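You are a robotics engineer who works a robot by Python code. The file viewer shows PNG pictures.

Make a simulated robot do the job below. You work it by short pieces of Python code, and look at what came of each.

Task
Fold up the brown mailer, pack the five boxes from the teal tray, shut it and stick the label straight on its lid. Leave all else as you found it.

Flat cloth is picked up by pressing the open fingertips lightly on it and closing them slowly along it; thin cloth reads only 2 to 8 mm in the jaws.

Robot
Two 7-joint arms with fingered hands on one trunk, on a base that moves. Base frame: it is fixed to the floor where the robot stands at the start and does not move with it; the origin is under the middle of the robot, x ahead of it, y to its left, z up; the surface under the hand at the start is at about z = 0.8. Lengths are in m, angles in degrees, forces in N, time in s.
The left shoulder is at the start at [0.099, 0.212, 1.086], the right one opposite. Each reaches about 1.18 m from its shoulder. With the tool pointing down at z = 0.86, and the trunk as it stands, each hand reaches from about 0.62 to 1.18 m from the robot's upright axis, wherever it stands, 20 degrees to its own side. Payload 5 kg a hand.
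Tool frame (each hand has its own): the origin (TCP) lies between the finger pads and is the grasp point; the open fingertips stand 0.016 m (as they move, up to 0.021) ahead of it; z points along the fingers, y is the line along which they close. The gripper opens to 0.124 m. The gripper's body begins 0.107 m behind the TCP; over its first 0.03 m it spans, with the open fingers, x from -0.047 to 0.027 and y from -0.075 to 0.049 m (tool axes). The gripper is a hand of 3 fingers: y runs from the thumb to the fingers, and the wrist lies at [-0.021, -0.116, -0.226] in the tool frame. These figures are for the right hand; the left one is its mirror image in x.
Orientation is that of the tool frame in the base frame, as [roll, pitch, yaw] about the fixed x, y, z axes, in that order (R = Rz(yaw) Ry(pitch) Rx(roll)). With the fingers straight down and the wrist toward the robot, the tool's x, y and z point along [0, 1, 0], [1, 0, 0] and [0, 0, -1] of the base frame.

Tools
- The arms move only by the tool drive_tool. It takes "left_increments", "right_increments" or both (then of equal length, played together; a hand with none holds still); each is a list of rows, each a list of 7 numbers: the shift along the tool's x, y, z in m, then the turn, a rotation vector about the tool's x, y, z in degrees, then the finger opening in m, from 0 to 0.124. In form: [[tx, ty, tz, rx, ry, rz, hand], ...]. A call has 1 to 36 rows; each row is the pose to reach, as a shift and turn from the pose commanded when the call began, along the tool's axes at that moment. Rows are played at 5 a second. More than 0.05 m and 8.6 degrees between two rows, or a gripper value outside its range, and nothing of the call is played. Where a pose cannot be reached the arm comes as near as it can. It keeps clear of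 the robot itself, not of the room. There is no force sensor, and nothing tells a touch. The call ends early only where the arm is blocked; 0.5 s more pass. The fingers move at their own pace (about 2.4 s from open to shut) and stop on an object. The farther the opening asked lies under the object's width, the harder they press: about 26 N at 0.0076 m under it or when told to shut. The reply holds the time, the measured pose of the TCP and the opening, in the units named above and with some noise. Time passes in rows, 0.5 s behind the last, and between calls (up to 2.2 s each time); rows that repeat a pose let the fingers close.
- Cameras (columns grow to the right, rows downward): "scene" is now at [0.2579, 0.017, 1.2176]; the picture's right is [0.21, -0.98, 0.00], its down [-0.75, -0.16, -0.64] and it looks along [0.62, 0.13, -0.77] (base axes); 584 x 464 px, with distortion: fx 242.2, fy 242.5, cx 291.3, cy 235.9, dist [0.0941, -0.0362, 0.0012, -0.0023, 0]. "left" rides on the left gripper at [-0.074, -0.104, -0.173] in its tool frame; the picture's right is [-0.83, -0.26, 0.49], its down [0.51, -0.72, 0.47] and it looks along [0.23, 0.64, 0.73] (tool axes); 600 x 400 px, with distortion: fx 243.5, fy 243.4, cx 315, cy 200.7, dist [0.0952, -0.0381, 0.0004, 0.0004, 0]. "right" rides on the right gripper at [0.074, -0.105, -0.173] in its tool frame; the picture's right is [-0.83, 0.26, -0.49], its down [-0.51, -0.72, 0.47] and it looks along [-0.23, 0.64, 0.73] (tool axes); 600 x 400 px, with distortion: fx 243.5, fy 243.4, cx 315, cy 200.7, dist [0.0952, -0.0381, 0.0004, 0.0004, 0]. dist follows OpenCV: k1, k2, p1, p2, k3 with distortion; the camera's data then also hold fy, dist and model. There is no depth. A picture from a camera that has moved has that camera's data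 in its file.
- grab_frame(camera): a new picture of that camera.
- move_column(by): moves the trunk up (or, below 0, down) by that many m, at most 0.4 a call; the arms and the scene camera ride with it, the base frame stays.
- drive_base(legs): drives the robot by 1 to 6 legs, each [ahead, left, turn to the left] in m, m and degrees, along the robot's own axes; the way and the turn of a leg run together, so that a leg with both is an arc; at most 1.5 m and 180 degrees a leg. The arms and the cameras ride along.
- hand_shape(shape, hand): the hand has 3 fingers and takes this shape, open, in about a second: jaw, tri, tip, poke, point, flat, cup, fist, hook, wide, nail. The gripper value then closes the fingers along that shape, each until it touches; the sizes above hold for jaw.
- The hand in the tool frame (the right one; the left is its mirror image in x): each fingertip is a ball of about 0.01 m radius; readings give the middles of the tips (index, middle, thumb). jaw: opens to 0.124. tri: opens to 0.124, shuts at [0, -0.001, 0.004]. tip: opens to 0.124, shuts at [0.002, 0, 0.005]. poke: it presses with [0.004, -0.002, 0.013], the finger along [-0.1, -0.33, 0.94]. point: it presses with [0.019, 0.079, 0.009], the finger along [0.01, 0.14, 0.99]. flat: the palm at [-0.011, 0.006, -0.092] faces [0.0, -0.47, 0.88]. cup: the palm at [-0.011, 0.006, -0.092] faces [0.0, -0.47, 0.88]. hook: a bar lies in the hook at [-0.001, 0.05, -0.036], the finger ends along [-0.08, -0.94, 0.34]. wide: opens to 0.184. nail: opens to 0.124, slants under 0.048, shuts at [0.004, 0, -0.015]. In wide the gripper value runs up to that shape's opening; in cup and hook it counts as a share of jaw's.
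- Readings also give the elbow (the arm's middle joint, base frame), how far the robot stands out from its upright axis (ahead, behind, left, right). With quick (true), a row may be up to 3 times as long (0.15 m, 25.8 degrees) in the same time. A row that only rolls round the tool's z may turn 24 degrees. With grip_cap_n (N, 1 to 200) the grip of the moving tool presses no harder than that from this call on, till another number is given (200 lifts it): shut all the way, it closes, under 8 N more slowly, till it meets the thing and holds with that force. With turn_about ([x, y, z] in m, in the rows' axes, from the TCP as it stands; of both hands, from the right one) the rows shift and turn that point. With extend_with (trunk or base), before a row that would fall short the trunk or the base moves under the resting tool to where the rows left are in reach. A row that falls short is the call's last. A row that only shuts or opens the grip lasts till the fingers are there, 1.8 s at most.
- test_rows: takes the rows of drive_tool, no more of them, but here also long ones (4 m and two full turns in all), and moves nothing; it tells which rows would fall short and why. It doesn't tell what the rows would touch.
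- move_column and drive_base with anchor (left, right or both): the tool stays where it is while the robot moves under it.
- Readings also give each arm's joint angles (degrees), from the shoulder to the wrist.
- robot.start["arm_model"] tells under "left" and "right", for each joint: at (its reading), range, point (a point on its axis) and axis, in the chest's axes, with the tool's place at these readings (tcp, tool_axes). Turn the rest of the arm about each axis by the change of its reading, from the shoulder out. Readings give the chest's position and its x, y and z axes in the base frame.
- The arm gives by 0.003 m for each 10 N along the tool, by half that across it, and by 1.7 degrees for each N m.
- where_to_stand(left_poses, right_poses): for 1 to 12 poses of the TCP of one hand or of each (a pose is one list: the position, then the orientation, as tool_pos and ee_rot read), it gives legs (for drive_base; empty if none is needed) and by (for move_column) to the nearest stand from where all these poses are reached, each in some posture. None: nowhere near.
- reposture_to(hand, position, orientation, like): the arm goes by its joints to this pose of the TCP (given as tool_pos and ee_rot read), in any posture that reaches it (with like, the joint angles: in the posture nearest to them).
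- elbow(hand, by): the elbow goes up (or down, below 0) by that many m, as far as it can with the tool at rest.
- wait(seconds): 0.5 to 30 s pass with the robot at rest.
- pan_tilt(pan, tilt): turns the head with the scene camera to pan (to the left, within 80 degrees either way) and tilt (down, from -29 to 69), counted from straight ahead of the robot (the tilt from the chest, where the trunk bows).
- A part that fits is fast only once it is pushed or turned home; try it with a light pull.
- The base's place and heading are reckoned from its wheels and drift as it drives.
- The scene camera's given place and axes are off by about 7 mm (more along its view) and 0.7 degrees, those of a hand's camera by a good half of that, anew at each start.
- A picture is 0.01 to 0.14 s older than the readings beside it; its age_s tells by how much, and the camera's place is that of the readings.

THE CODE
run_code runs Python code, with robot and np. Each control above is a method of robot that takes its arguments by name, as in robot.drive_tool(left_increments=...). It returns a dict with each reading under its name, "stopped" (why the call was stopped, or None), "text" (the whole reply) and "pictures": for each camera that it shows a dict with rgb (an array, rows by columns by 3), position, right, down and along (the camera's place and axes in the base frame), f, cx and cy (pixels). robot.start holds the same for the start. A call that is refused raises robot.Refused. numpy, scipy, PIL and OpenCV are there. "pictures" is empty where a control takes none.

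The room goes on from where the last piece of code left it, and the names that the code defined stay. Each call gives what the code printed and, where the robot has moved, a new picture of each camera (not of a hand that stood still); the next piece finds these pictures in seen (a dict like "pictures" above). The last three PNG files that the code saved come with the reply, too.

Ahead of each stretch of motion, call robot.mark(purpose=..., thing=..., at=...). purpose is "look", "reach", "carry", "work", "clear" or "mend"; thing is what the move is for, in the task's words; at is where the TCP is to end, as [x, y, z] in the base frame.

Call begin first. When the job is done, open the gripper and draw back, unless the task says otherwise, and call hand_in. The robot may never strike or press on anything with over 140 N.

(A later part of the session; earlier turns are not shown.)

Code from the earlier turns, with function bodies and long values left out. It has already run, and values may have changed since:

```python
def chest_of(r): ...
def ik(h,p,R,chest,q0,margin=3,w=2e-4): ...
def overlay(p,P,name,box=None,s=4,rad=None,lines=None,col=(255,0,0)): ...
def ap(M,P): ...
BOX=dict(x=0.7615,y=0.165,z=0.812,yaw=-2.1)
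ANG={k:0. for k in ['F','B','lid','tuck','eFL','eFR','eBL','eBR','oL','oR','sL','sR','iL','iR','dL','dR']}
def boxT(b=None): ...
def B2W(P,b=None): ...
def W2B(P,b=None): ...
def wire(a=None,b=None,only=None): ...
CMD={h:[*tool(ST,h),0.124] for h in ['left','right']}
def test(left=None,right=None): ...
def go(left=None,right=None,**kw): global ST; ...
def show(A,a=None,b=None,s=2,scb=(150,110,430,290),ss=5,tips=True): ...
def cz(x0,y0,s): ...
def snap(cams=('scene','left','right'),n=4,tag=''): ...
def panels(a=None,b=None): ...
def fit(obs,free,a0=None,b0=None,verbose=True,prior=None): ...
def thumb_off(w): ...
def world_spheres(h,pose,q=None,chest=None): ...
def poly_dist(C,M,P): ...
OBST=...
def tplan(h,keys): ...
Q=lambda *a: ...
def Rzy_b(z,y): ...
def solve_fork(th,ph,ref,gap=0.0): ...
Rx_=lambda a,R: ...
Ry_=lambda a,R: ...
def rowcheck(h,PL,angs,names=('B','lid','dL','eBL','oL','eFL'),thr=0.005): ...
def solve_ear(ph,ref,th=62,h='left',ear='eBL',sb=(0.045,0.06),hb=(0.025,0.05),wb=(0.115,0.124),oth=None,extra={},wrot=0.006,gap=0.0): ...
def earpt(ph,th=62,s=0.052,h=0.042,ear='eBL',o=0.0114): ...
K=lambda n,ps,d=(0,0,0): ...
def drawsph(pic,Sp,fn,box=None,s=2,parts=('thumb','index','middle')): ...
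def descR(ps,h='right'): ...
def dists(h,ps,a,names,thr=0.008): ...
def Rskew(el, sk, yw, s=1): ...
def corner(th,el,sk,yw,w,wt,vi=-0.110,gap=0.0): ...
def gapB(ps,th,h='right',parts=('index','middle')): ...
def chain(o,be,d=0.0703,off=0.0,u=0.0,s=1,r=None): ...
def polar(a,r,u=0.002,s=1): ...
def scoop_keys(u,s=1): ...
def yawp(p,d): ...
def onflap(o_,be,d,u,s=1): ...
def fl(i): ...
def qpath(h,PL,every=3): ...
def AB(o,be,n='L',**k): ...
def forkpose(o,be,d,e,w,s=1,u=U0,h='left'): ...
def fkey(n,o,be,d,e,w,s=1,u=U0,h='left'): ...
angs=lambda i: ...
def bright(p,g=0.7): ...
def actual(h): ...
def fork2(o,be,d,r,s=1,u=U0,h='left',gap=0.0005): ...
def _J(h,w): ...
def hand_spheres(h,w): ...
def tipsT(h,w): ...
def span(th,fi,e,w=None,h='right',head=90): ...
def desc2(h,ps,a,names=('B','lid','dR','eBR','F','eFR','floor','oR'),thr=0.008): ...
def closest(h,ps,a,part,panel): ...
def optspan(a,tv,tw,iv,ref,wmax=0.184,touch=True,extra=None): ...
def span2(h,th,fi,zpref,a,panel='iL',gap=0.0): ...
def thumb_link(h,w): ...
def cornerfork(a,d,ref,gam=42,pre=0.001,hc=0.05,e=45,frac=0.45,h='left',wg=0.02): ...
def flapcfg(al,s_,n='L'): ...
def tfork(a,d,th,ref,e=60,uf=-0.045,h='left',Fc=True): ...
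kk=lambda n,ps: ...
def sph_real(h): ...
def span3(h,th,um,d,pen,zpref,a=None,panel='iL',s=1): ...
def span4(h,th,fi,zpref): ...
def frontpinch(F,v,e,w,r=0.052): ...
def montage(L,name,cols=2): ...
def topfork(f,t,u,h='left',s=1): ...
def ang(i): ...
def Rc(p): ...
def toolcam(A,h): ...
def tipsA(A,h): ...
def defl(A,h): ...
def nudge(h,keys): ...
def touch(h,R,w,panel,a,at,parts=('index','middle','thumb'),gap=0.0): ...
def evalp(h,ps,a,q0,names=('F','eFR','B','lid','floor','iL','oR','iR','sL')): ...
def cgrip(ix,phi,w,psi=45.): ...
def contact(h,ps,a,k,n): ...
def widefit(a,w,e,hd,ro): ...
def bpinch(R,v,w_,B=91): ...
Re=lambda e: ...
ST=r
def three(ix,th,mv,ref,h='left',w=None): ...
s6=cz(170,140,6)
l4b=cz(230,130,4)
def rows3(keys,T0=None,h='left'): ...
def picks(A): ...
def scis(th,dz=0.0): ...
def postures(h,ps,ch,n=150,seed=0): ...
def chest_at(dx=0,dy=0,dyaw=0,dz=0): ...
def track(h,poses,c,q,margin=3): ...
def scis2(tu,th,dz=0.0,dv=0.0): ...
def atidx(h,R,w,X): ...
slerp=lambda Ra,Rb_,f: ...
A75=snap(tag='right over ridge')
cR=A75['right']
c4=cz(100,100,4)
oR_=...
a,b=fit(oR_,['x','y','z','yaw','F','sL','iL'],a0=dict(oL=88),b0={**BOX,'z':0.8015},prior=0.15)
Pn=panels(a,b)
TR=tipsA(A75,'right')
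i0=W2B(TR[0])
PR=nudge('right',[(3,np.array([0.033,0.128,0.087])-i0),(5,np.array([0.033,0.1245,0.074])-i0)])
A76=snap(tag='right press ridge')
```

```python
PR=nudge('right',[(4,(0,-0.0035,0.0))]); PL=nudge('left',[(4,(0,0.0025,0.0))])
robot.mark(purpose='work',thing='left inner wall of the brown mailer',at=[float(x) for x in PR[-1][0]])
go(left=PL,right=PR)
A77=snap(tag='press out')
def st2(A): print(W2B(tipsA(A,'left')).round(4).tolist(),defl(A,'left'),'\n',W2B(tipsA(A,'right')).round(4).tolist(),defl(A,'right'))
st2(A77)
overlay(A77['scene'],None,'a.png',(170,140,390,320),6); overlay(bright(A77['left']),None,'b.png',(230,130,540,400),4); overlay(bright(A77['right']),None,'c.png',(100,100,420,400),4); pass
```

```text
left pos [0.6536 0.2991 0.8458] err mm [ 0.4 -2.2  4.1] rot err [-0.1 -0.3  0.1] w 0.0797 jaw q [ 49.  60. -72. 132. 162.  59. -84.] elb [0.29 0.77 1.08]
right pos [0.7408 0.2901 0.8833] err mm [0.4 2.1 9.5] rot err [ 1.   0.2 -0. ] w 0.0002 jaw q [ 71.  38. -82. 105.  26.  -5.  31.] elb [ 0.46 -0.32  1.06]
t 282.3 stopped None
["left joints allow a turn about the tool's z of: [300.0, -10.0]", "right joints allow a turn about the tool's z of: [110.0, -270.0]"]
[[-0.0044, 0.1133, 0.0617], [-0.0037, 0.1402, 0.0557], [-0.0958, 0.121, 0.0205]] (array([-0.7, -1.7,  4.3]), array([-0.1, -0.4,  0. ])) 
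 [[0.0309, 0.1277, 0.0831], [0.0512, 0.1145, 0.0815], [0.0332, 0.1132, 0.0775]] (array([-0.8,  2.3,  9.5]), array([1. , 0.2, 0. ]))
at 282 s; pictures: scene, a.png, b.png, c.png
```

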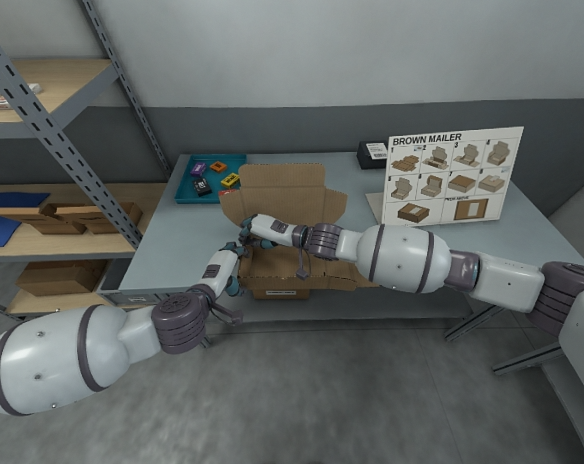

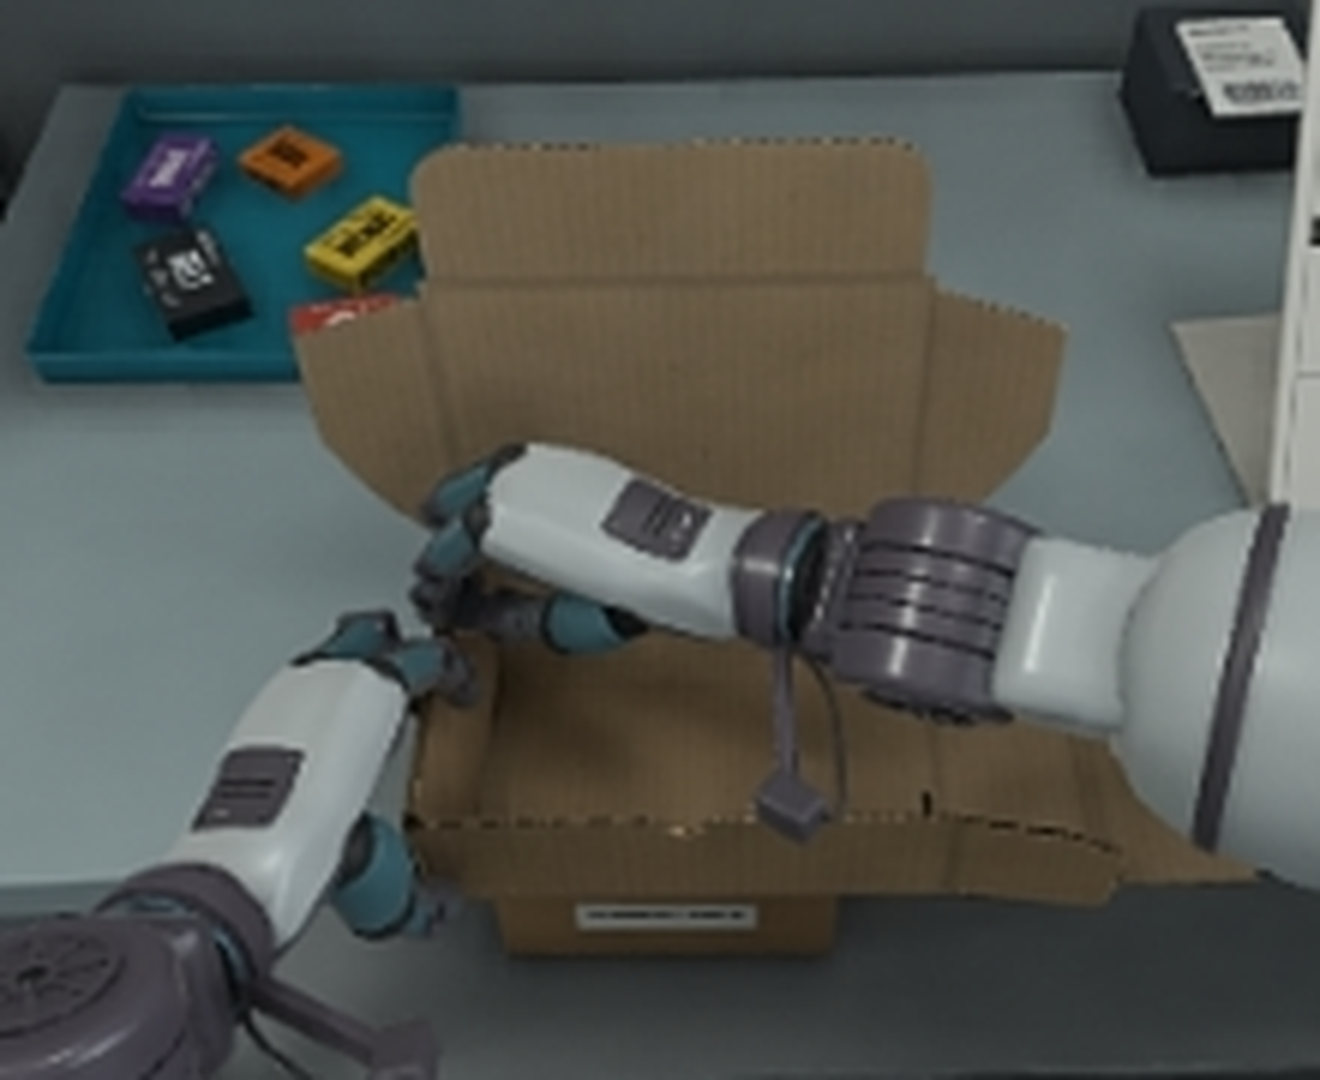

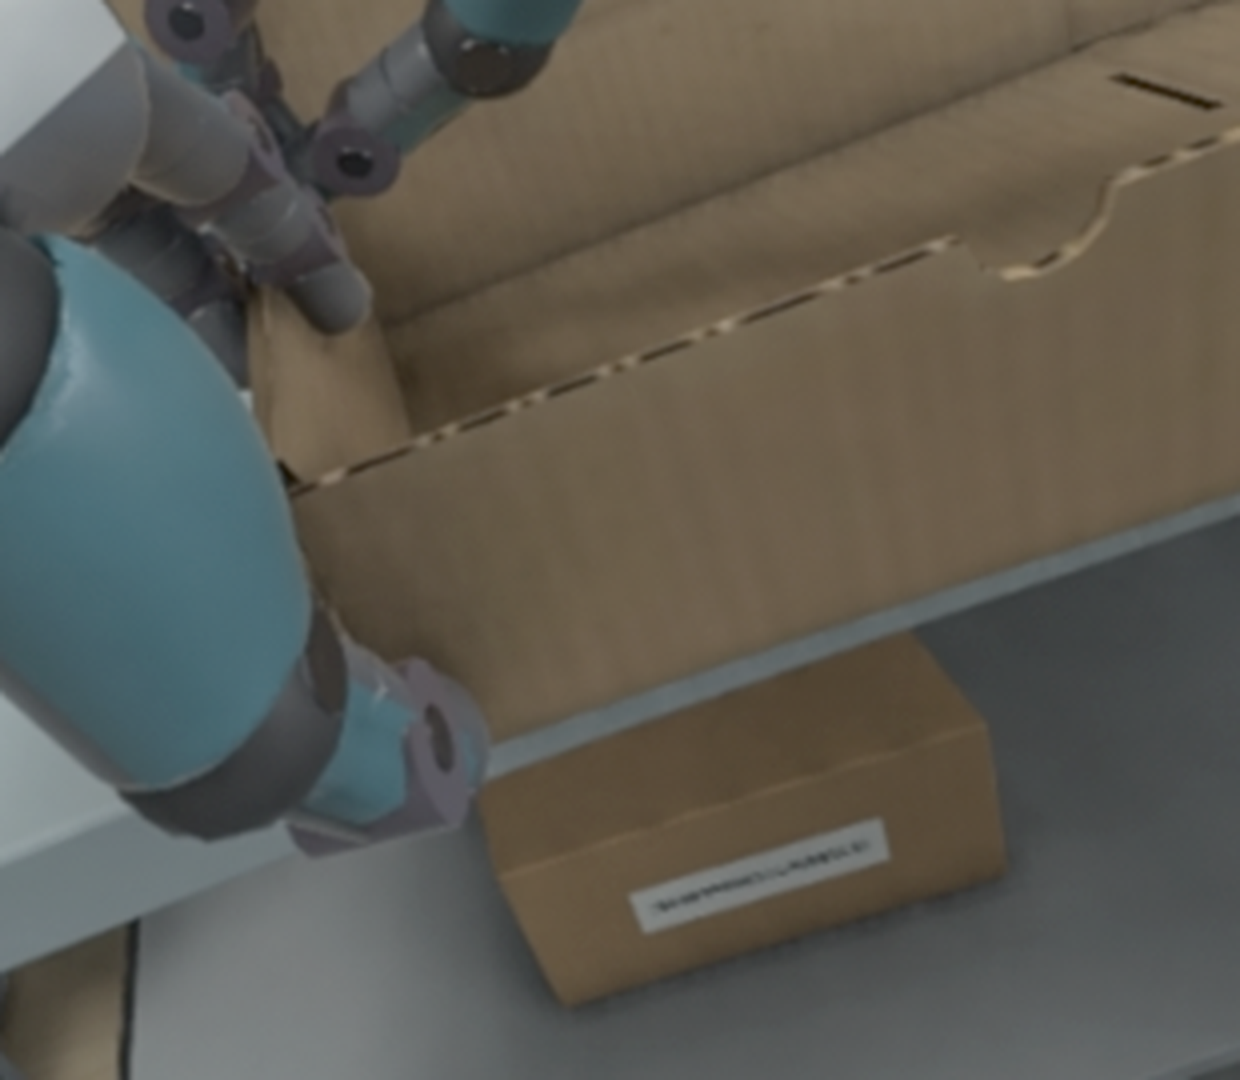

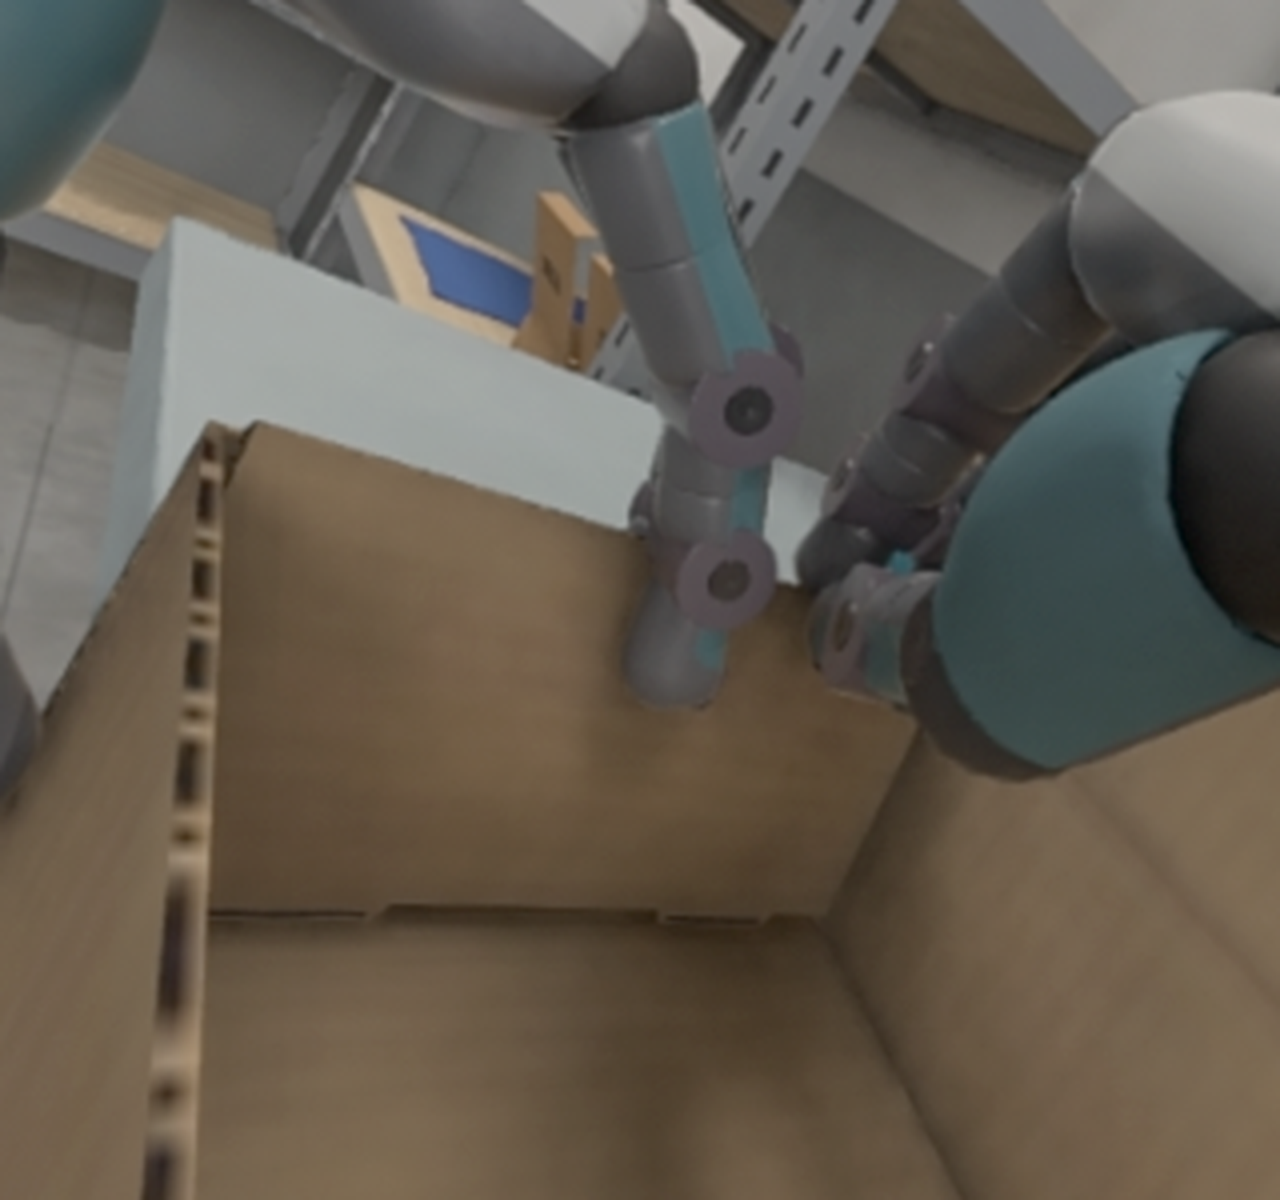

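```python
pl,Rl=toolcam(A77,'left'); SL=world_spheres('left',[pl,Rl,0.08],np.array(ST['left_joint angles']),chest_of(ST)); SLa=np.concatenate(list(SL.values())); ch=chest_of(ST); qR=np.array(ST['right_joint angles'])
ANG.update(B=86,oL=89,sL=62,iL=108)
aV=dict(oL=90,sL=65,iL=115)
def atth(h,R,w,X): return [B2W(X)-R@tipsT(h,w)[2],R,w]
for hd,e,ro,w,u in[(65,50,20,0.06,0.01),(65,45,25,0.06,0.005),(70,45,30,0.06,0.0),(65,45,15,0.05,0.015),(70,42,20,0.06,0.01),(75,45,35,0.06,0.0),(65,50,0,0.06,0.025),(70,45,10,0.07,0.02),(80,42,35,0.06,0.0)]:
    R=Q(hd,e,ro); ps=atth('right',R,w,(u,0.1125,0.028))
    print(hd,e,ro,w,u,W2B(tipsT('right',w)@R.T+ps[0]).round(3).tolist()[:2],evalp('right',ps,aV,qR,names=('F','eFR','B','lid','dL','iL','sL','oL','floor')))
```

```text
65 50 20 0.06 0.01 [[0.053, 0.159, 0.078], [0.071, 0.144, 0.072]] ([52, 31, -63, 107, 15, -20, 41], 0, 0, 4, {'mid-lid': 4, 'mid-dL': 1, 'mid-sL': 3, 'mid-oL': 3, 'thu-iL': -2, 'thu-oL': 5})
65 45 25 0.06 0.005 [[0.052, 0.151, 0.081], [0.069, 0.135, 0.074]] ([44, 29, -55, 107, 13, -18, 41], 0, 0, 6, {'mid-lid': 5, 'mid-dL': 4, 'mid-iL': 1, 'mid-sL': -5, 'mid-oL': -5, 'thu-iL': -2, 'thu-oL': 5})
70 45 30 0.06 0.0 [[0.049, 0.151, 0.079], [0.066, 0.135, 0.071]] ([46, 31, -58, 107, 17, -17, 43], 0, 0, 6, {'mid-lid': 4, 'mid-dL': 5, 'mid-iL': 0, 'mid-sL': -5, 'mid-oL': -5, 'thu-iL': -2, 'thu-oL': 5})
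65 45 15 0.05 0.015 [[0.045, 0.154, 0.077], [0.065, 0.14, 0.072]] ([51, 32, -63, 105, 18, -11, 34], 0, 0, 8, {'mid-iL': 6, 'mid-sL': -1, 'mid-oL': -1, 'thu-iL': -2, 'thu-oL': 5, 'wri-F': 6})
70 42 20 0.06 0.01 [[0.046, 0.156, 0.086], [0.066, 0.143, 0.079]] ([52, 33, -64, 103, 23, -6, 34], 0, 0, 8, {'mid-sL': 4, 'mid-oL': 4, 'thu-iL': -2, 'thu-oL': 5, 'pal-F': 6, 'wri-F': -2, 'for-eFR': 7})
75 45 35 0.06 0.0 [[0.051, 0.151, 0.077], [0.067, 0.136, 0.067]] ([50, 32, -61, 105, 22, -16, 44], 0, 0, 6, {'mid-B': 7, 'mid-lid': -2, 'mid-dL': -1, 'mid-iL': -1, 'mid-sL': -4, 'mid-oL': -4, 'thu-iL': -2, 'thu-oL': 5})
65 50 0 0.06 0.025 [[0.043, 0.172, 0.079], [0.066, 0.162, 0.079]] ([69, 35, -82, 102, 24, -6, 30], 0, 0, 10, {'thu-iL': -2, 'thu-oL': 5})
70 45 10 0.07 0.02 [[0.049, 0.17, 0.091], [0.07, 0.159, 0.088]] ([64, 35, -76, 101, 26, -2, 32], 0, 0, 10, {'mid-dL': 6, 'thu-iL': -2, 'thu-oL': 5, 'wri-F': 6})
80 42 35 0.06 0.0 [[0.047, 0.153, 0.08], [0.065, 0.14, 0.069]] ([56, 34, -68, 103, 30, -7, 41], 0, 0, 7, {'mid-lid': 0, 'mid-dL': 0, 'mid-iL': 3, 'mid-sL': 0, 'mid-oL': 0, 'thu-iL': -2, 'thu-oL': 5, 'wri-F': 1})
at 282 s; pictures: none, as the robot has not moved
```

```python
from scipy.optimize import minimize
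PnV=panels(aV)
def clrs(h,ps,q0,Pn,skip,oth,names=None,c=None):
    q,e,ea=ik(h,ps[0],ps[1],c or ch,q0); Sp=world_spheres(h,ps,q,c or ch); D={}
    for k,v in Sp.items():
        for n in (names or Pn):
            if n.startswith('slot') or (k,n) in skip: continue
            D[(k,n)]=(poly_dist(v[:,:3],*Pn[n])-v[:,3]).min()
        for n,fn in OBST.items():
            if (k,n) not in skip: D[(k,n)]=(fn(v[:,:3])-v[:,3]).min()
        if oth is not None: D[(k,'oth')]=(np.linalg.norm(v[:,None,:3]-oth[:,:3],axis=-1)-v[:,3:4]-oth[:,3]).min()
    return D,q,e+np.radians(ea)*0.1
nm=('F','eFR','B','lid','dL','dR','iL','sL','oL','floor','eBR'); sk={('thumb','iL'),('thumb','oL')}
def cost(x):
    hd,e,ro,w,u,hz_=x*np.array([10,10,10,.01,.01,.01]); ps=atth('right',Q(hd,e,ro),w,(u,0.1125,hz_)); D,q,er=clrs('right',ps,qR,PnV,sk,SLa,nm)
    d=np.array(list(D.values())); return np.sum(np.maximum(0,0.016-d)**2)*1e6+ (u+0.004)**2*1e5+max(0,hz_-0.03)**2*1e6+er*1e4
s=minimize(cost,[6.5,4.5,1.5,7.5,1.5,3.2],method='Nelder-Mead',options=dict(maxfev=250,initial_simplex=np.array([6.5,4.5,1.5,7.5,1.5,3.2])+np.r_[np.zeros((1,6)),np.eye(6)*0.5]))
hd,e,ro,w,u,hz_=s.x*np.array([10,10,10,.01,.01,.01]); print(s.x.round(2),s.fun)
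kP=atth('right',Q(hd,e,ro),w,(u,0.1125,hz_)); print(W2B(tipsT('right',w)@kP[1].T+kP[0]).round(3).tolist(),evalp('right',kP,aV,qR,names=nm))
```

```text
[8.76 4.12 1.7  7.48 0.99 2.44] 32.25607848114637
[[0.032, 0.174, 0.094], [0.055, 0.168, 0.088], [0.01, 0.112, 0.024]] ([79, 34, -96, 93, 24, 18, 48], 0, 0, 13, {'thu-iL': -2, 'thu-oL': 5})
at 282 s; pictures: none, as the robot has not moved
```

```python
RP_=Q(85,42,17); w=0.075
p0,R0,w0=CMD['right']; th0=W2B(p0+R0@thumb_off(0))
print(th0)
keys=[(3,B2W([0.034,0.103,0.090]),slerp(R0,RP_,0.1),0.0),(4,B2W([0.022,0.088,0.070]),slerp(R0,RP_,0.55),0.04),(4,B2W([0.012,0.088,0.036]),RP_,w),(3,B2W([0.010,0.099,0.026]),RP_,w),(4,B2W([0.010,0.115,0.025]),RP_,w)]
PR=tplan('right',keys); PL=nudge('left',[(3,(0,-0.0025,0))])
test(left=PL,right=PR)
for i,ps in enumerate(PR):
    D,q,er=clrs('right',ps,qR,panels(),set(),SLa,nm); print(i,W2B(tipsT('right',ps[2])@ps[1].T+ps[0]).round(3).tolist(),{k[0][:3]+'-'+k[1]:round(d*1e3) for k,d in D.items() if d<0.01})
```

```text
[0.0331 0.1071 0.0613]
left 18 rows, max step [0.001 0.   ]
right 18 rows, max step [0.015 2.385]
every row is in reach
left fingertips at the last pose, as now bent (base frame): [[0.702, 0.289, 0.861], [0.703, 0.316, 0.855], [0.61, 0.297, 0.82]]
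right fingertips at the last pose, as now bent (base frame): [[0.728, 0.33, 0.872], [0.749, 0.321, 0.865], [0.73, 0.318, 0.863]]
0 [[0.033, 0.125, 0.088], [0.055, 0.114, 0.088], [0.034, 0.106, 0.076]] {'ind-iL': 2, 'ind-sL': 2, 'ind-oL': 6, 'mid-iL': 5, 'mid-sL': 5, 'thu-iL': 6, 'thu-sL': 6}
1 [[0.033, 0.123, 0.099], [0.055, 0.113, 0.098], [0.034, 0.105, 0.086]] {}
2 [[0.033, 0.121, 0.103], [0.056, 0.111, 0.102], [0.034, 0.103, 0.09]] {}
3 [[0.033, 0.12, 0.104], [0.056, 0.111, 0.103], [0.033, 0.1, 0.088]] {}
4 [[0.033, 0.122, 0.107], [0.056, 0.113, 0.105], [0.029, 0.095, 0.083]] {}
5 [[0.034, 0.126, 0.11], [0.057, 0.117, 0.107], [0.025, 0.09, 0.077]] {}
6 [[0.034, 0.131, 0.112], [0.057, 0.122, 0.108], [0.022, 0.088, 0.07]] {}
7 [[0.035, 0.137, 0.112], [0.058, 0.129, 0.108], [0.019, 0.088, 0.062]] {}
8 [[0.036, 0.143, 0.111], [0.059, 0.135, 0.106], [0.016, 0.088, 0.052]] {}
9 [[0.037, 0.147, 0.109], [0.06, 0.14, 0.103], [0.014, 0.088, 0.043]] {}
10 [[0.037, 0.149, 0.105], [0.06, 0.142, 0.099], [0.012, 0.088, 0.036]] {}
11 [[0.036, 0.151, 0.1], [0.059, 0.144, 0.095], [0.011, 0.09, 0.031]] {}
12 [[0.035, 0.155, 0.097], [0.058, 0.149, 0.091], [0.01, 0.094, 0.028]] {'thu-iL': 8}
13 [[0.035, 0.16, 0.095], [0.058, 0.153, 0.089], [0.01, 0.099, 0.026]] {'thu-iL': 3, 'wri-F': 10}
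14 [[0.035, 0.164, 0.094], [0.058, 0.157, 0.089], [0.01, 0.103, 0.026]] {'thu-iL': 0, 'wri-F': 10}
15 [[0.035, 0.168, 0.094], [0.058, 0.161, 0.089], [0.01, 0.107, 0.025]] {'thu-iL': -4, 'wri-F': 10}
16 [[0.035, 0.172, 0.094], [0.058, 0.165, 0.088], [0.01, 0.111, 0.025]] {'thu-iL': -8, 'thu-oL': 7, 'wri-F': 9}
17 [[0.035, 0.176, 0.094], [0.058, 0.169, 0.088], [0.01, 0.115, 0.025]] {'thu-iL': -11, 'thu-oL': 3, 'wri-F': 10}
at 282 s; pictures: scene
```

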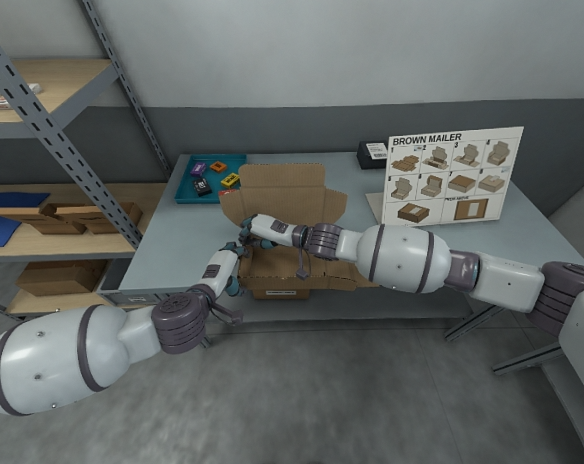

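```python
robot.mark(purpose='work',thing='left inner wall of the brown mailer',at=[float(x) for x in PR[-1][0]])
go(left=PL,right=PR)
A78=snap(tag='thumb push')
st2(A78)
overlay(A78['scene'],None,'a.png',(170,140,390,320),6); overlay(bright(A78['left']),None,'b.png',(230,130,540,400),4); overlay(bright(A78['right']),None,'c.png',(100,100,420,400),4); pass
```

```text
left pos [0.6537 0.3005 0.8467] err mm [0.5 1.7 5. ] rot err [-0.  -0.2  0.7] w 0.0795 jaw q [ 48.  60. -72. 132. 162.  60. -84.] elb [0.29 0.77 1.08]
right pos [0.7335 0.3165 0.8683] err mm [ 2.  -0.8  4. ] rot err [-0.   0.4  0.1] w 0.0776 jaw q [ 80.  34. -96.  95.  32.  15.  40.] elb [ 0.51 -0.29  1.1 ]
t 286.3 stopped None
["left joints allow a turn about the tool's z of: [300.0, -10.0]", "right joints allow a turn about the tool's z of: [150.0, -210.0]"]
[[-0.0041, 0.1139, 0.0616], [-0.0034, 0.1406, 0.0569], [-0.0954, 0.1207, 0.0219]] (array([-0.3,  0.8,  5.6]), array([ 0.1, -0.2,  0.5])) 
 [[0.0357, 0.1753, 0.0969], [0.057, 0.1678, 0.0916], [0.0101, 0.1116, 0.026]] (array([ 0.6, -1. ,  3.3]), array([-0.1,  0.4,  0.1]))
at 286 s; pictures: scene, right, a.png, b.png, c.png
```

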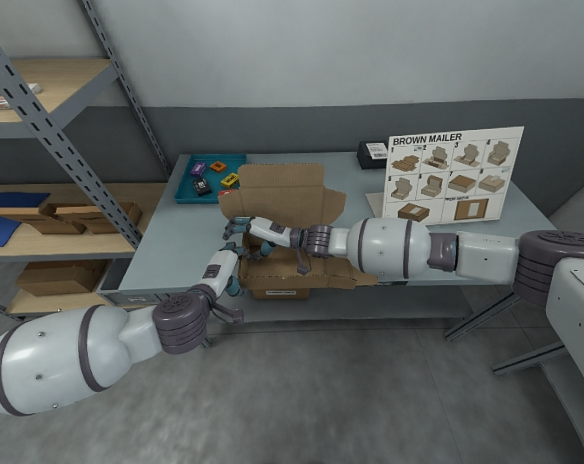

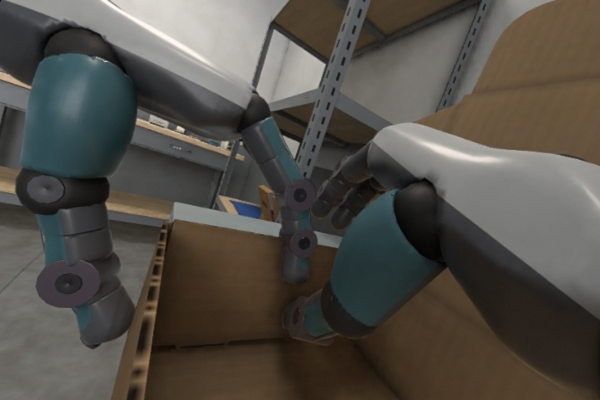

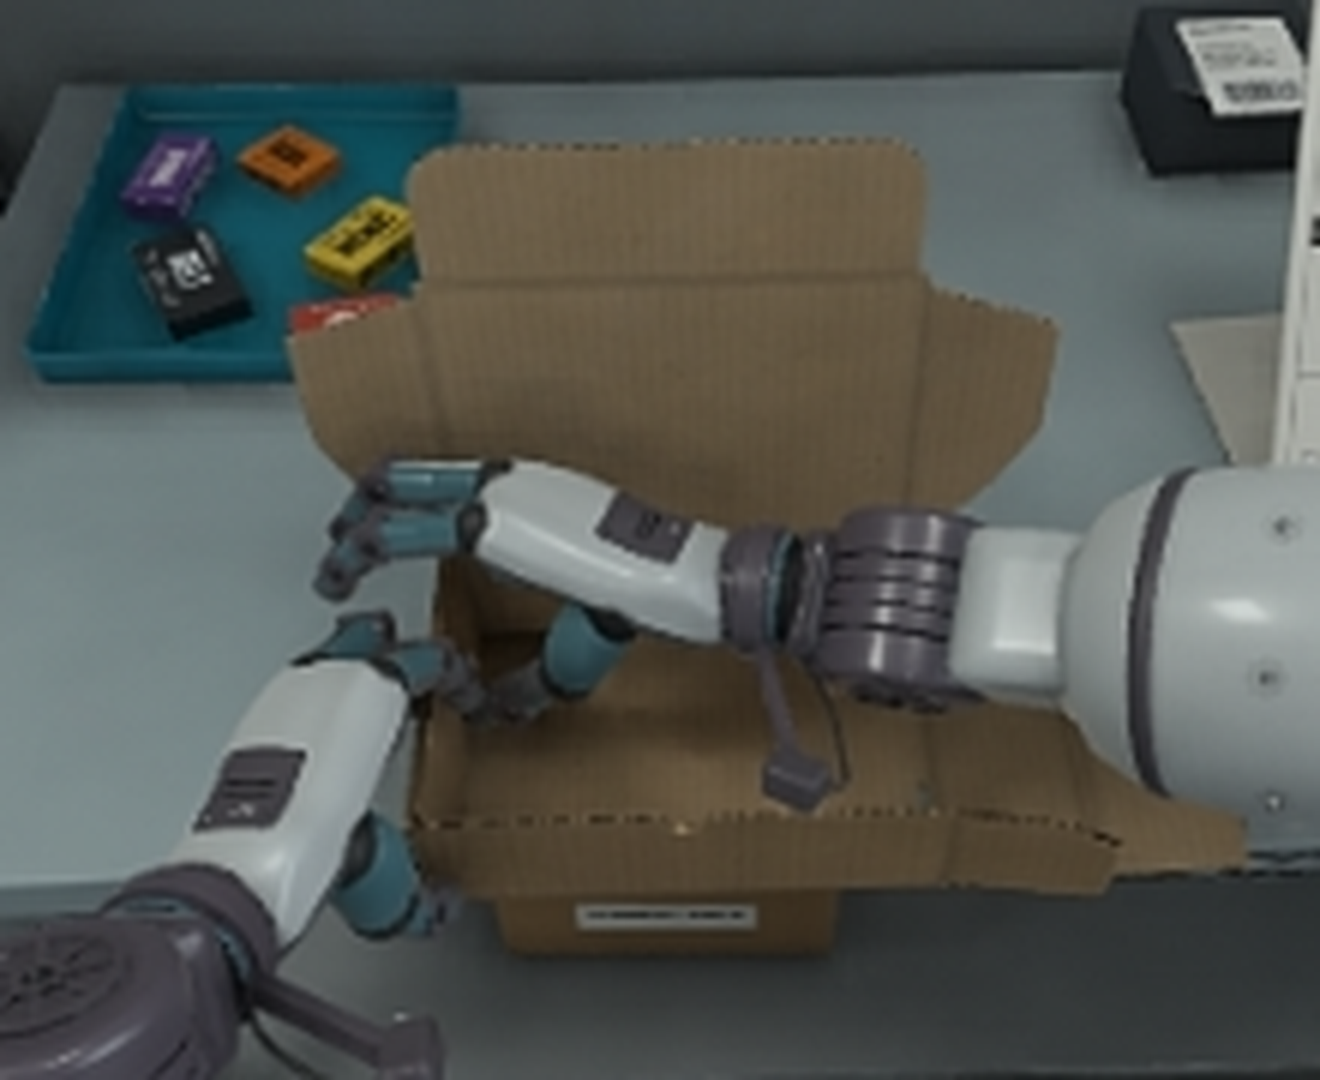

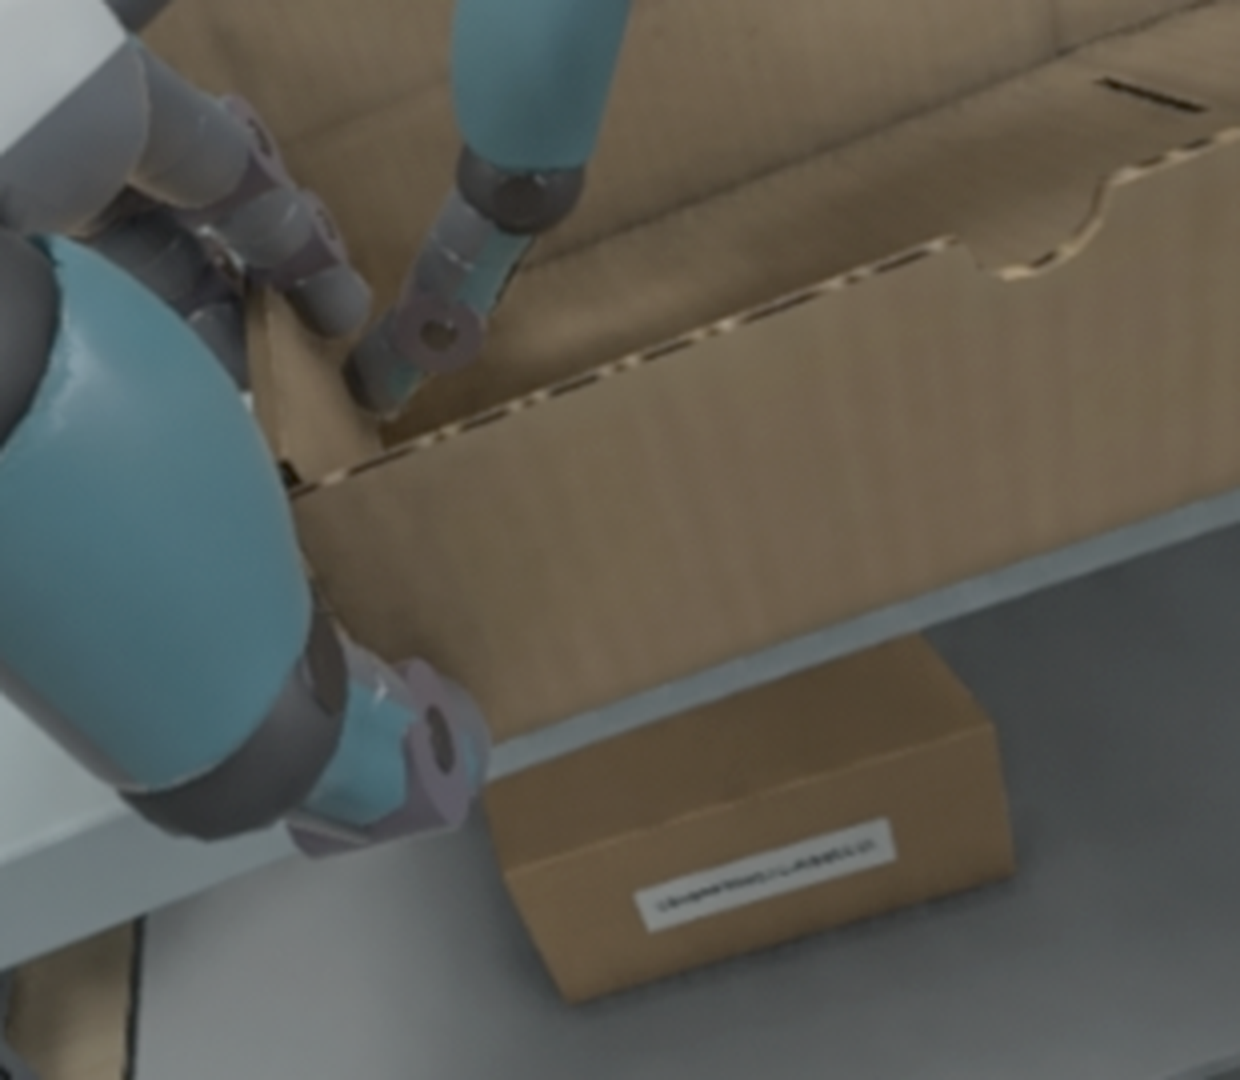

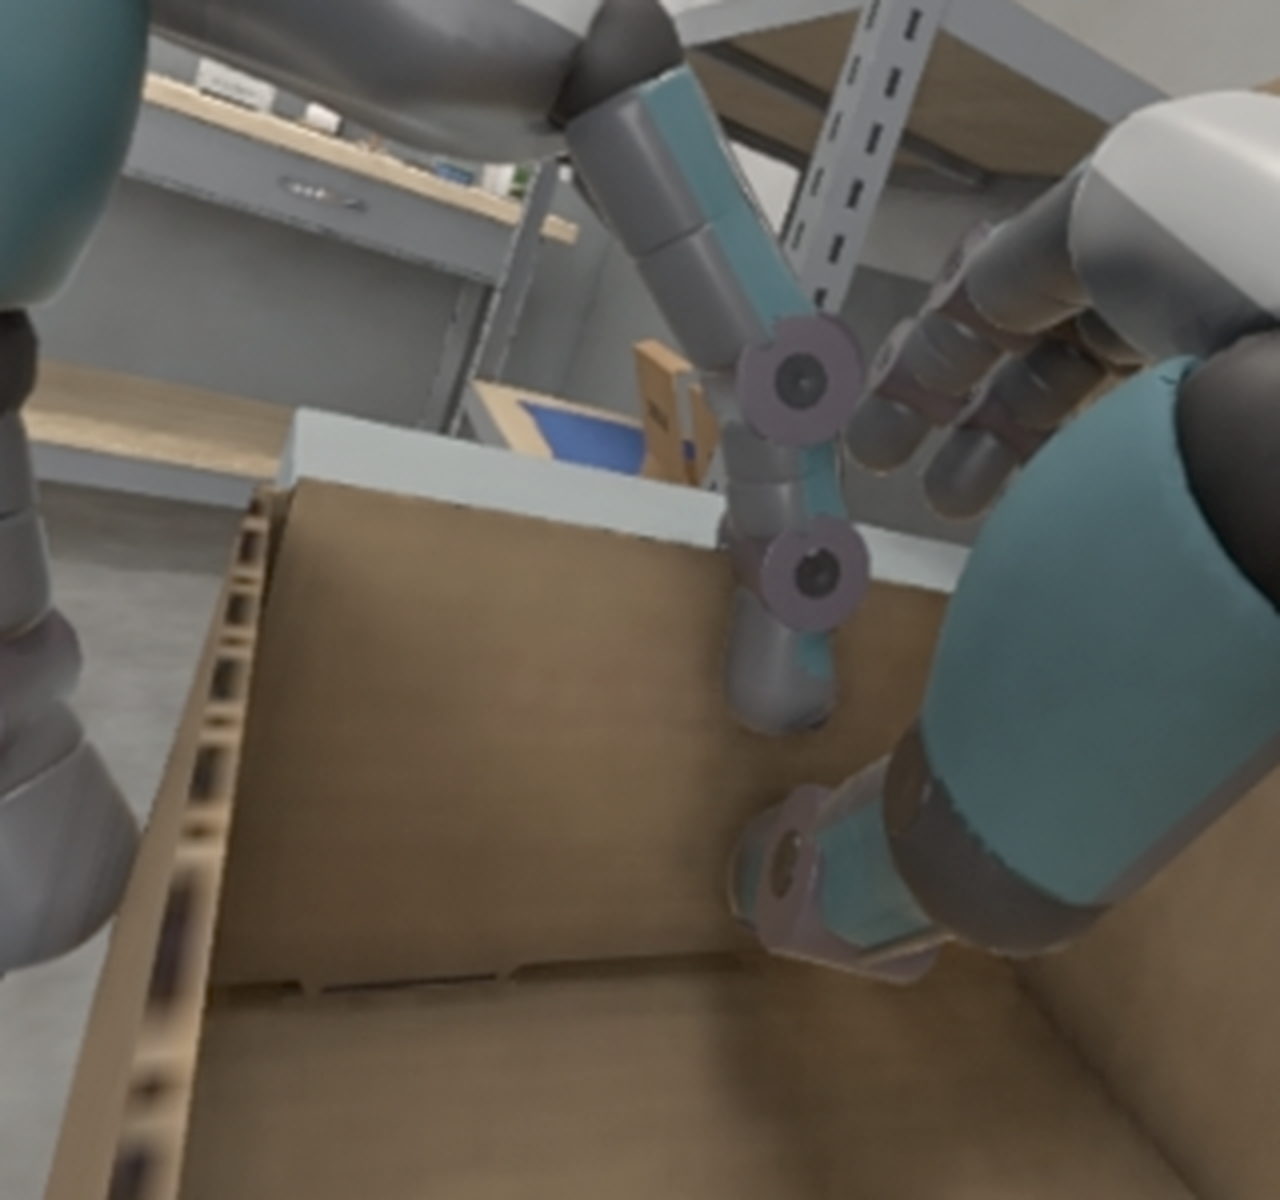

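```python
hq=snap(n=12,tag='hq'); cR=hq['right']; cL=hq['left']; cS=hq['scene']
im=overlay(cR,None,None,(130,300,400,400),6); im=np.clip((im/255.)**0.6*330,0,255).astype(np.uint8)
im2=overlay(cR,None,None,(150,205,230,255),12); im2=np.clip((im2/255.)**0.6*300,0,255).astype(np.uint8)
montage([im,im2],'c.png',1)
oS_=[(cS,'dL',(.286,.181),s6(287,338)),(cS,'dR',(.286,-.181),s6(1059,323)),(cS,'lid',(.315,.118),s6(416,283)),(cS,'lid',(.315,-.118),s6(925,273)),(cS,'floor',(-.0265,-.1225),s6(924,785)),(cS,'F',(-.155,-.1262,-.0014),s6(955,811))]
oL_=[(cL,'iL',(-.079,.209,-.0028),l4b(290,458)),(cL,'iL',((-.0757,.2793,-.0028),(.0757,.2793,-.0028)),l4b(383,445)),(cL,'F',(-.155,.013,-.0014),l4b(958,239)),(cL,'F',(-.155,-.013,-.0014),l4b(1108,182)),(cL,'F',((-.155,.12,-.0014),(-.155,0,-.0014)),l4b(380,463)),(cL,'floor',(.0265,-.1225),l4b(1202,108)),(cL,'floor',(.06,-.1225),l4b(1100,80)),(cL,'oL',((.083,.202,-.0028),(-.083,.202,-.0028)),l4b(248,350)),(cL,'floor',((-.0832,.12,-.0028),(-.0832,-.12,-.0028)),l4b(700,678)),(cL,'floor',((.0804,.12),(.0804,-.12)),l4b(600,243))]
oR_=[(cR,'iL',(-.079,.209,-.0028),c4(300,479)),(cR,'iL',((-.079,.209,-.0028),(.079,.209,-.0028)),c4(700,545)),(cR,'iL',(-.029,.2793,-.0028),c4(517,965)),(cR,'iL',(-.058,.2793,-.0028),c4(299,981)),(cR,'F',(-.155,.1262,-.0014),c4(262,488)),(cR,'F',((-.155,.12,-.0014),(-.155,0,-.0014)),c4(130,1180)),(cR,'floor',((.0804,.12),(.0804,-.12)),c4(1185,1190)),(cR,'floor',((.0804,.12),(.0804,-.12)),c4(1015,970))]
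a,b=fit(oS_+oL_+oR_,['x','y','yaw','z','roll','pitch','B','F','oL','sL','iL'],a0=dict(oL=90,sL=60,iL=115,B=86,F=90)); Pn=panels(a,b)
print(W2B(ap(Pn['sL'][0],[[0,.202,-.0014],[0,.209,-.0014]]),b), W2B(ap(Pn['iL'][0],[[0,.2822,-.0014]]),b))
print(W2B(tipsA(hq,'left'),b).round(4).tolist(),W2B(tipsA(hq,'right'),b).round(4).tolist())
overlay(bright(cR),None,'b.png',(130,200,400,400),5,lines=wire(a,b)); pass
```

```text
{'x': (np.float64(0.705), np.float64(0.5)), 'y': (np.float64(0.1799), np.float64(0.7)), 'yaw': (np.float64(1.0699), np.float64(0.2)), 'z': (np.float64(0.8047), np.float64(0.5)), 'roll': (np.float64(-0.3589), np.float64(0.3)), 'pitch': (np.float64(0.2859), np.float64(0.2)), 'B': (np.float64(84.3), np.float64(0.7)), 'F': (np.float64(89.1), np.float64(0.4)), 'oL': (np.float64(90.3), np.float64(1.0)), 'sL': (np.float64(56.7), np.float64(6.0)), 'iL': (np.float64(115.4), np.float64(5.4))}
res [1.  0.5 1.4 0.5 0.2 0.8 1.4 3.5 2.3 4.2 0.1 1.1 0.5 0.3 0.6 0.4 0.4 0.8 0.2 3.7 0.5 0.4 0.7 0.1]
[[0.     0.1287 0.0716]
 [0.     0.1228 0.0754]] [[0.     0.113  0.0029]]
[[-0.0024, 0.11, 0.0603], [-0.0009, 0.1367, 0.0558], [-0.0932, 0.1196, 0.0202]] [[0.0389, 0.17, 0.0962], [0.0601, 0.162, 0.0909], [0.0119, 0.1075, 0.0247]]
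at 286 s; pictures: c.png, b.png
```

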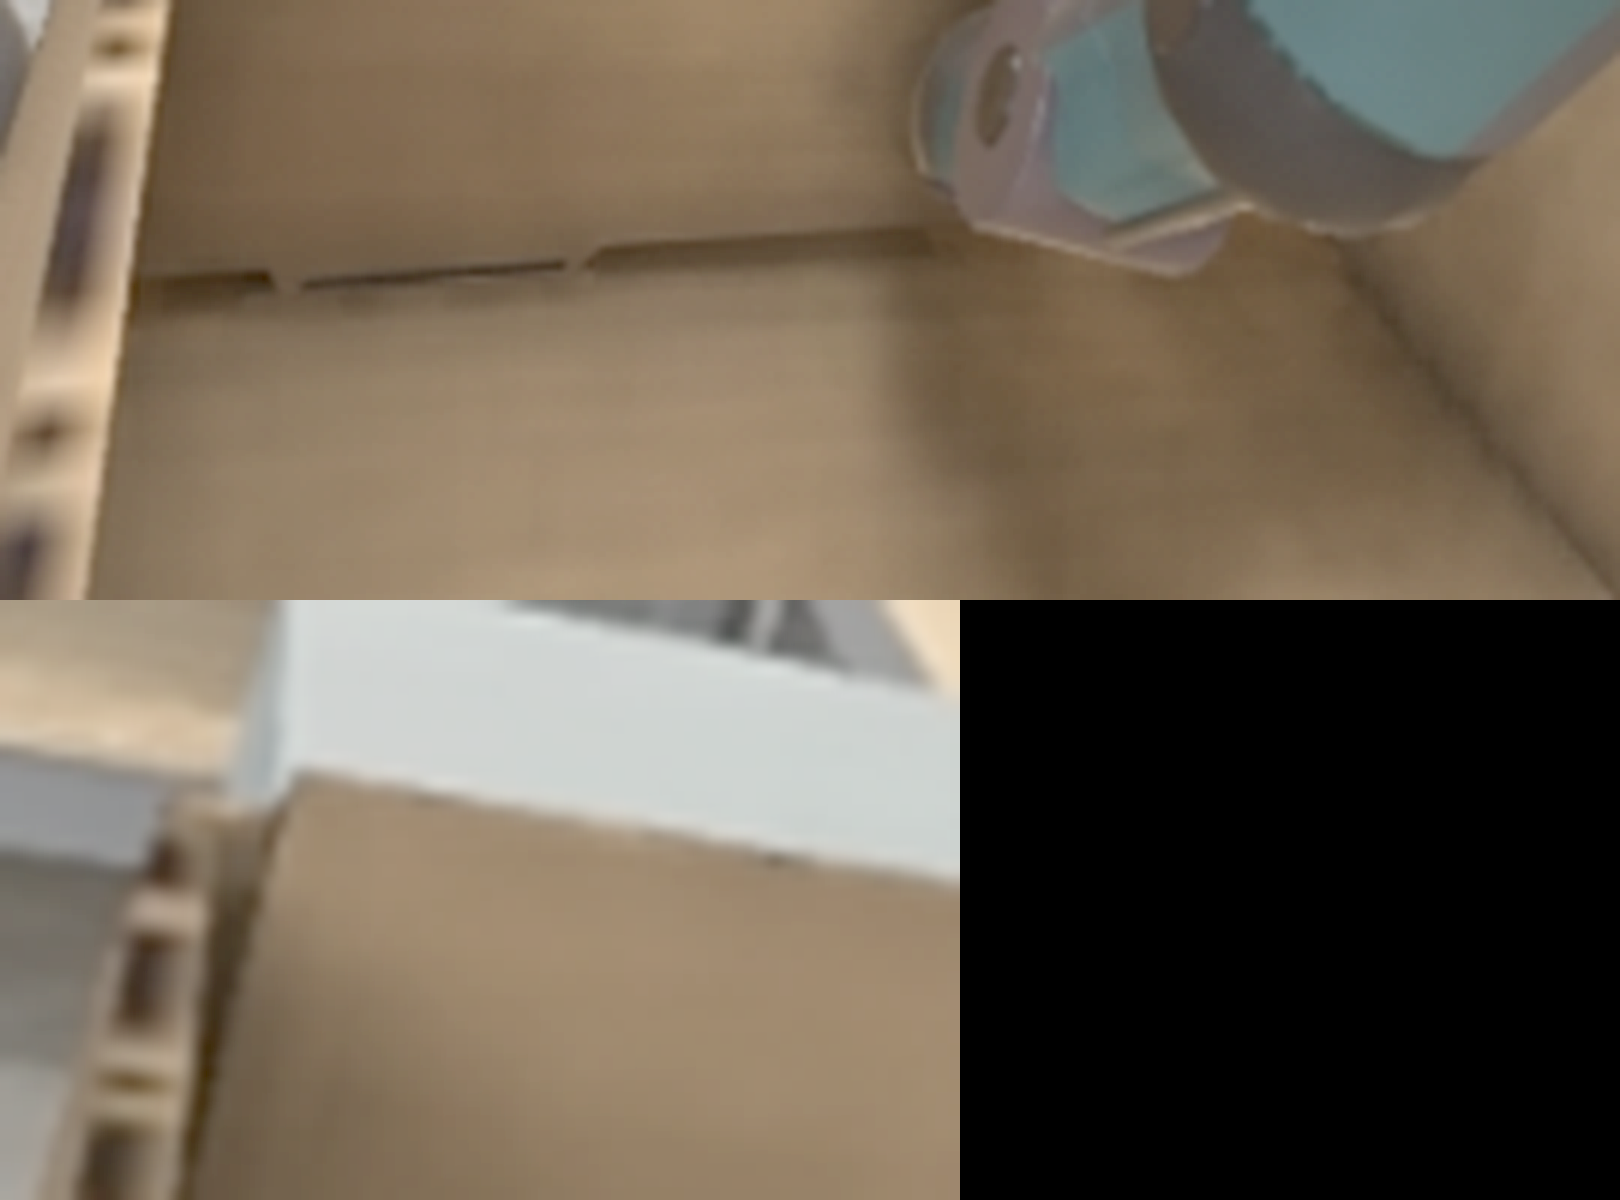

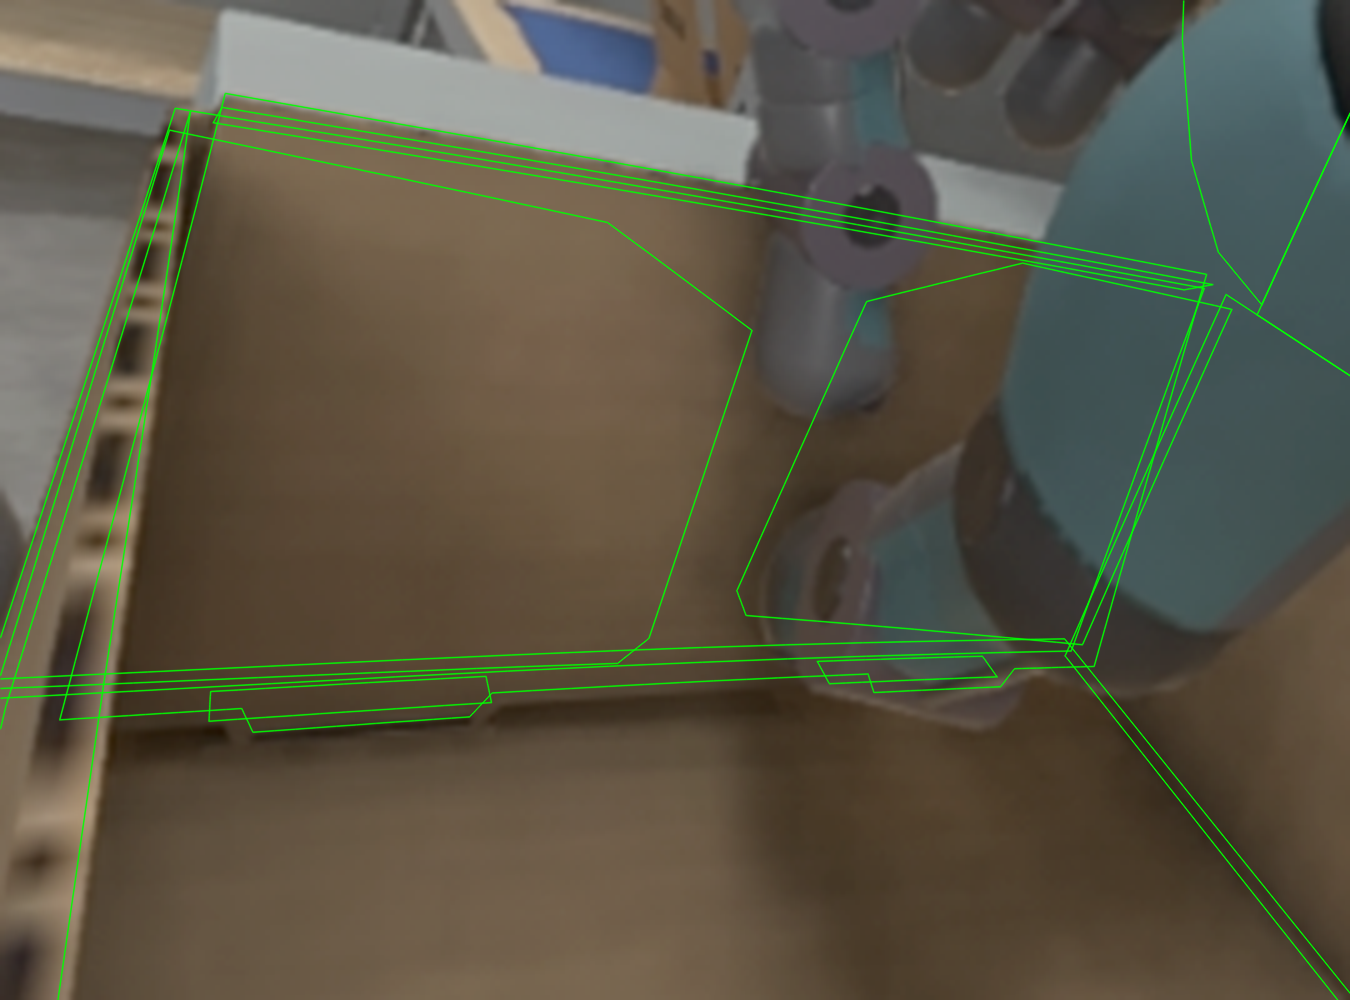

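```python
BOX.update(x=0.705,y=0.1799,yaw=1.07,z=0.8027); Bm=boxT()[:3,:3]
ANG.update(B=85,F=89,oL=90,sL=57,iL=115)
A79=snap(n=6,tag='before push'); show(A79); st2(A79)
```

```text
[[-0.0021, 0.1104, 0.0616], [-0.0006, 0.137, 0.0569], [-0.0931, 0.1197, 0.0219]] (array([-0.2,  0.8,  5.6]), array([ 0.1, -0.2,  0.5])) 
 [[0.0394, 0.1707, 0.0969], [0.0605, 0.1626, 0.0916], [0.0121, 0.1077, 0.026]] (array([ 0.6, -1. ,  3.3]), array([-0.1,  0.4,  0.1]))
at 286 s; pictures: a.png, b.png, c.png
```

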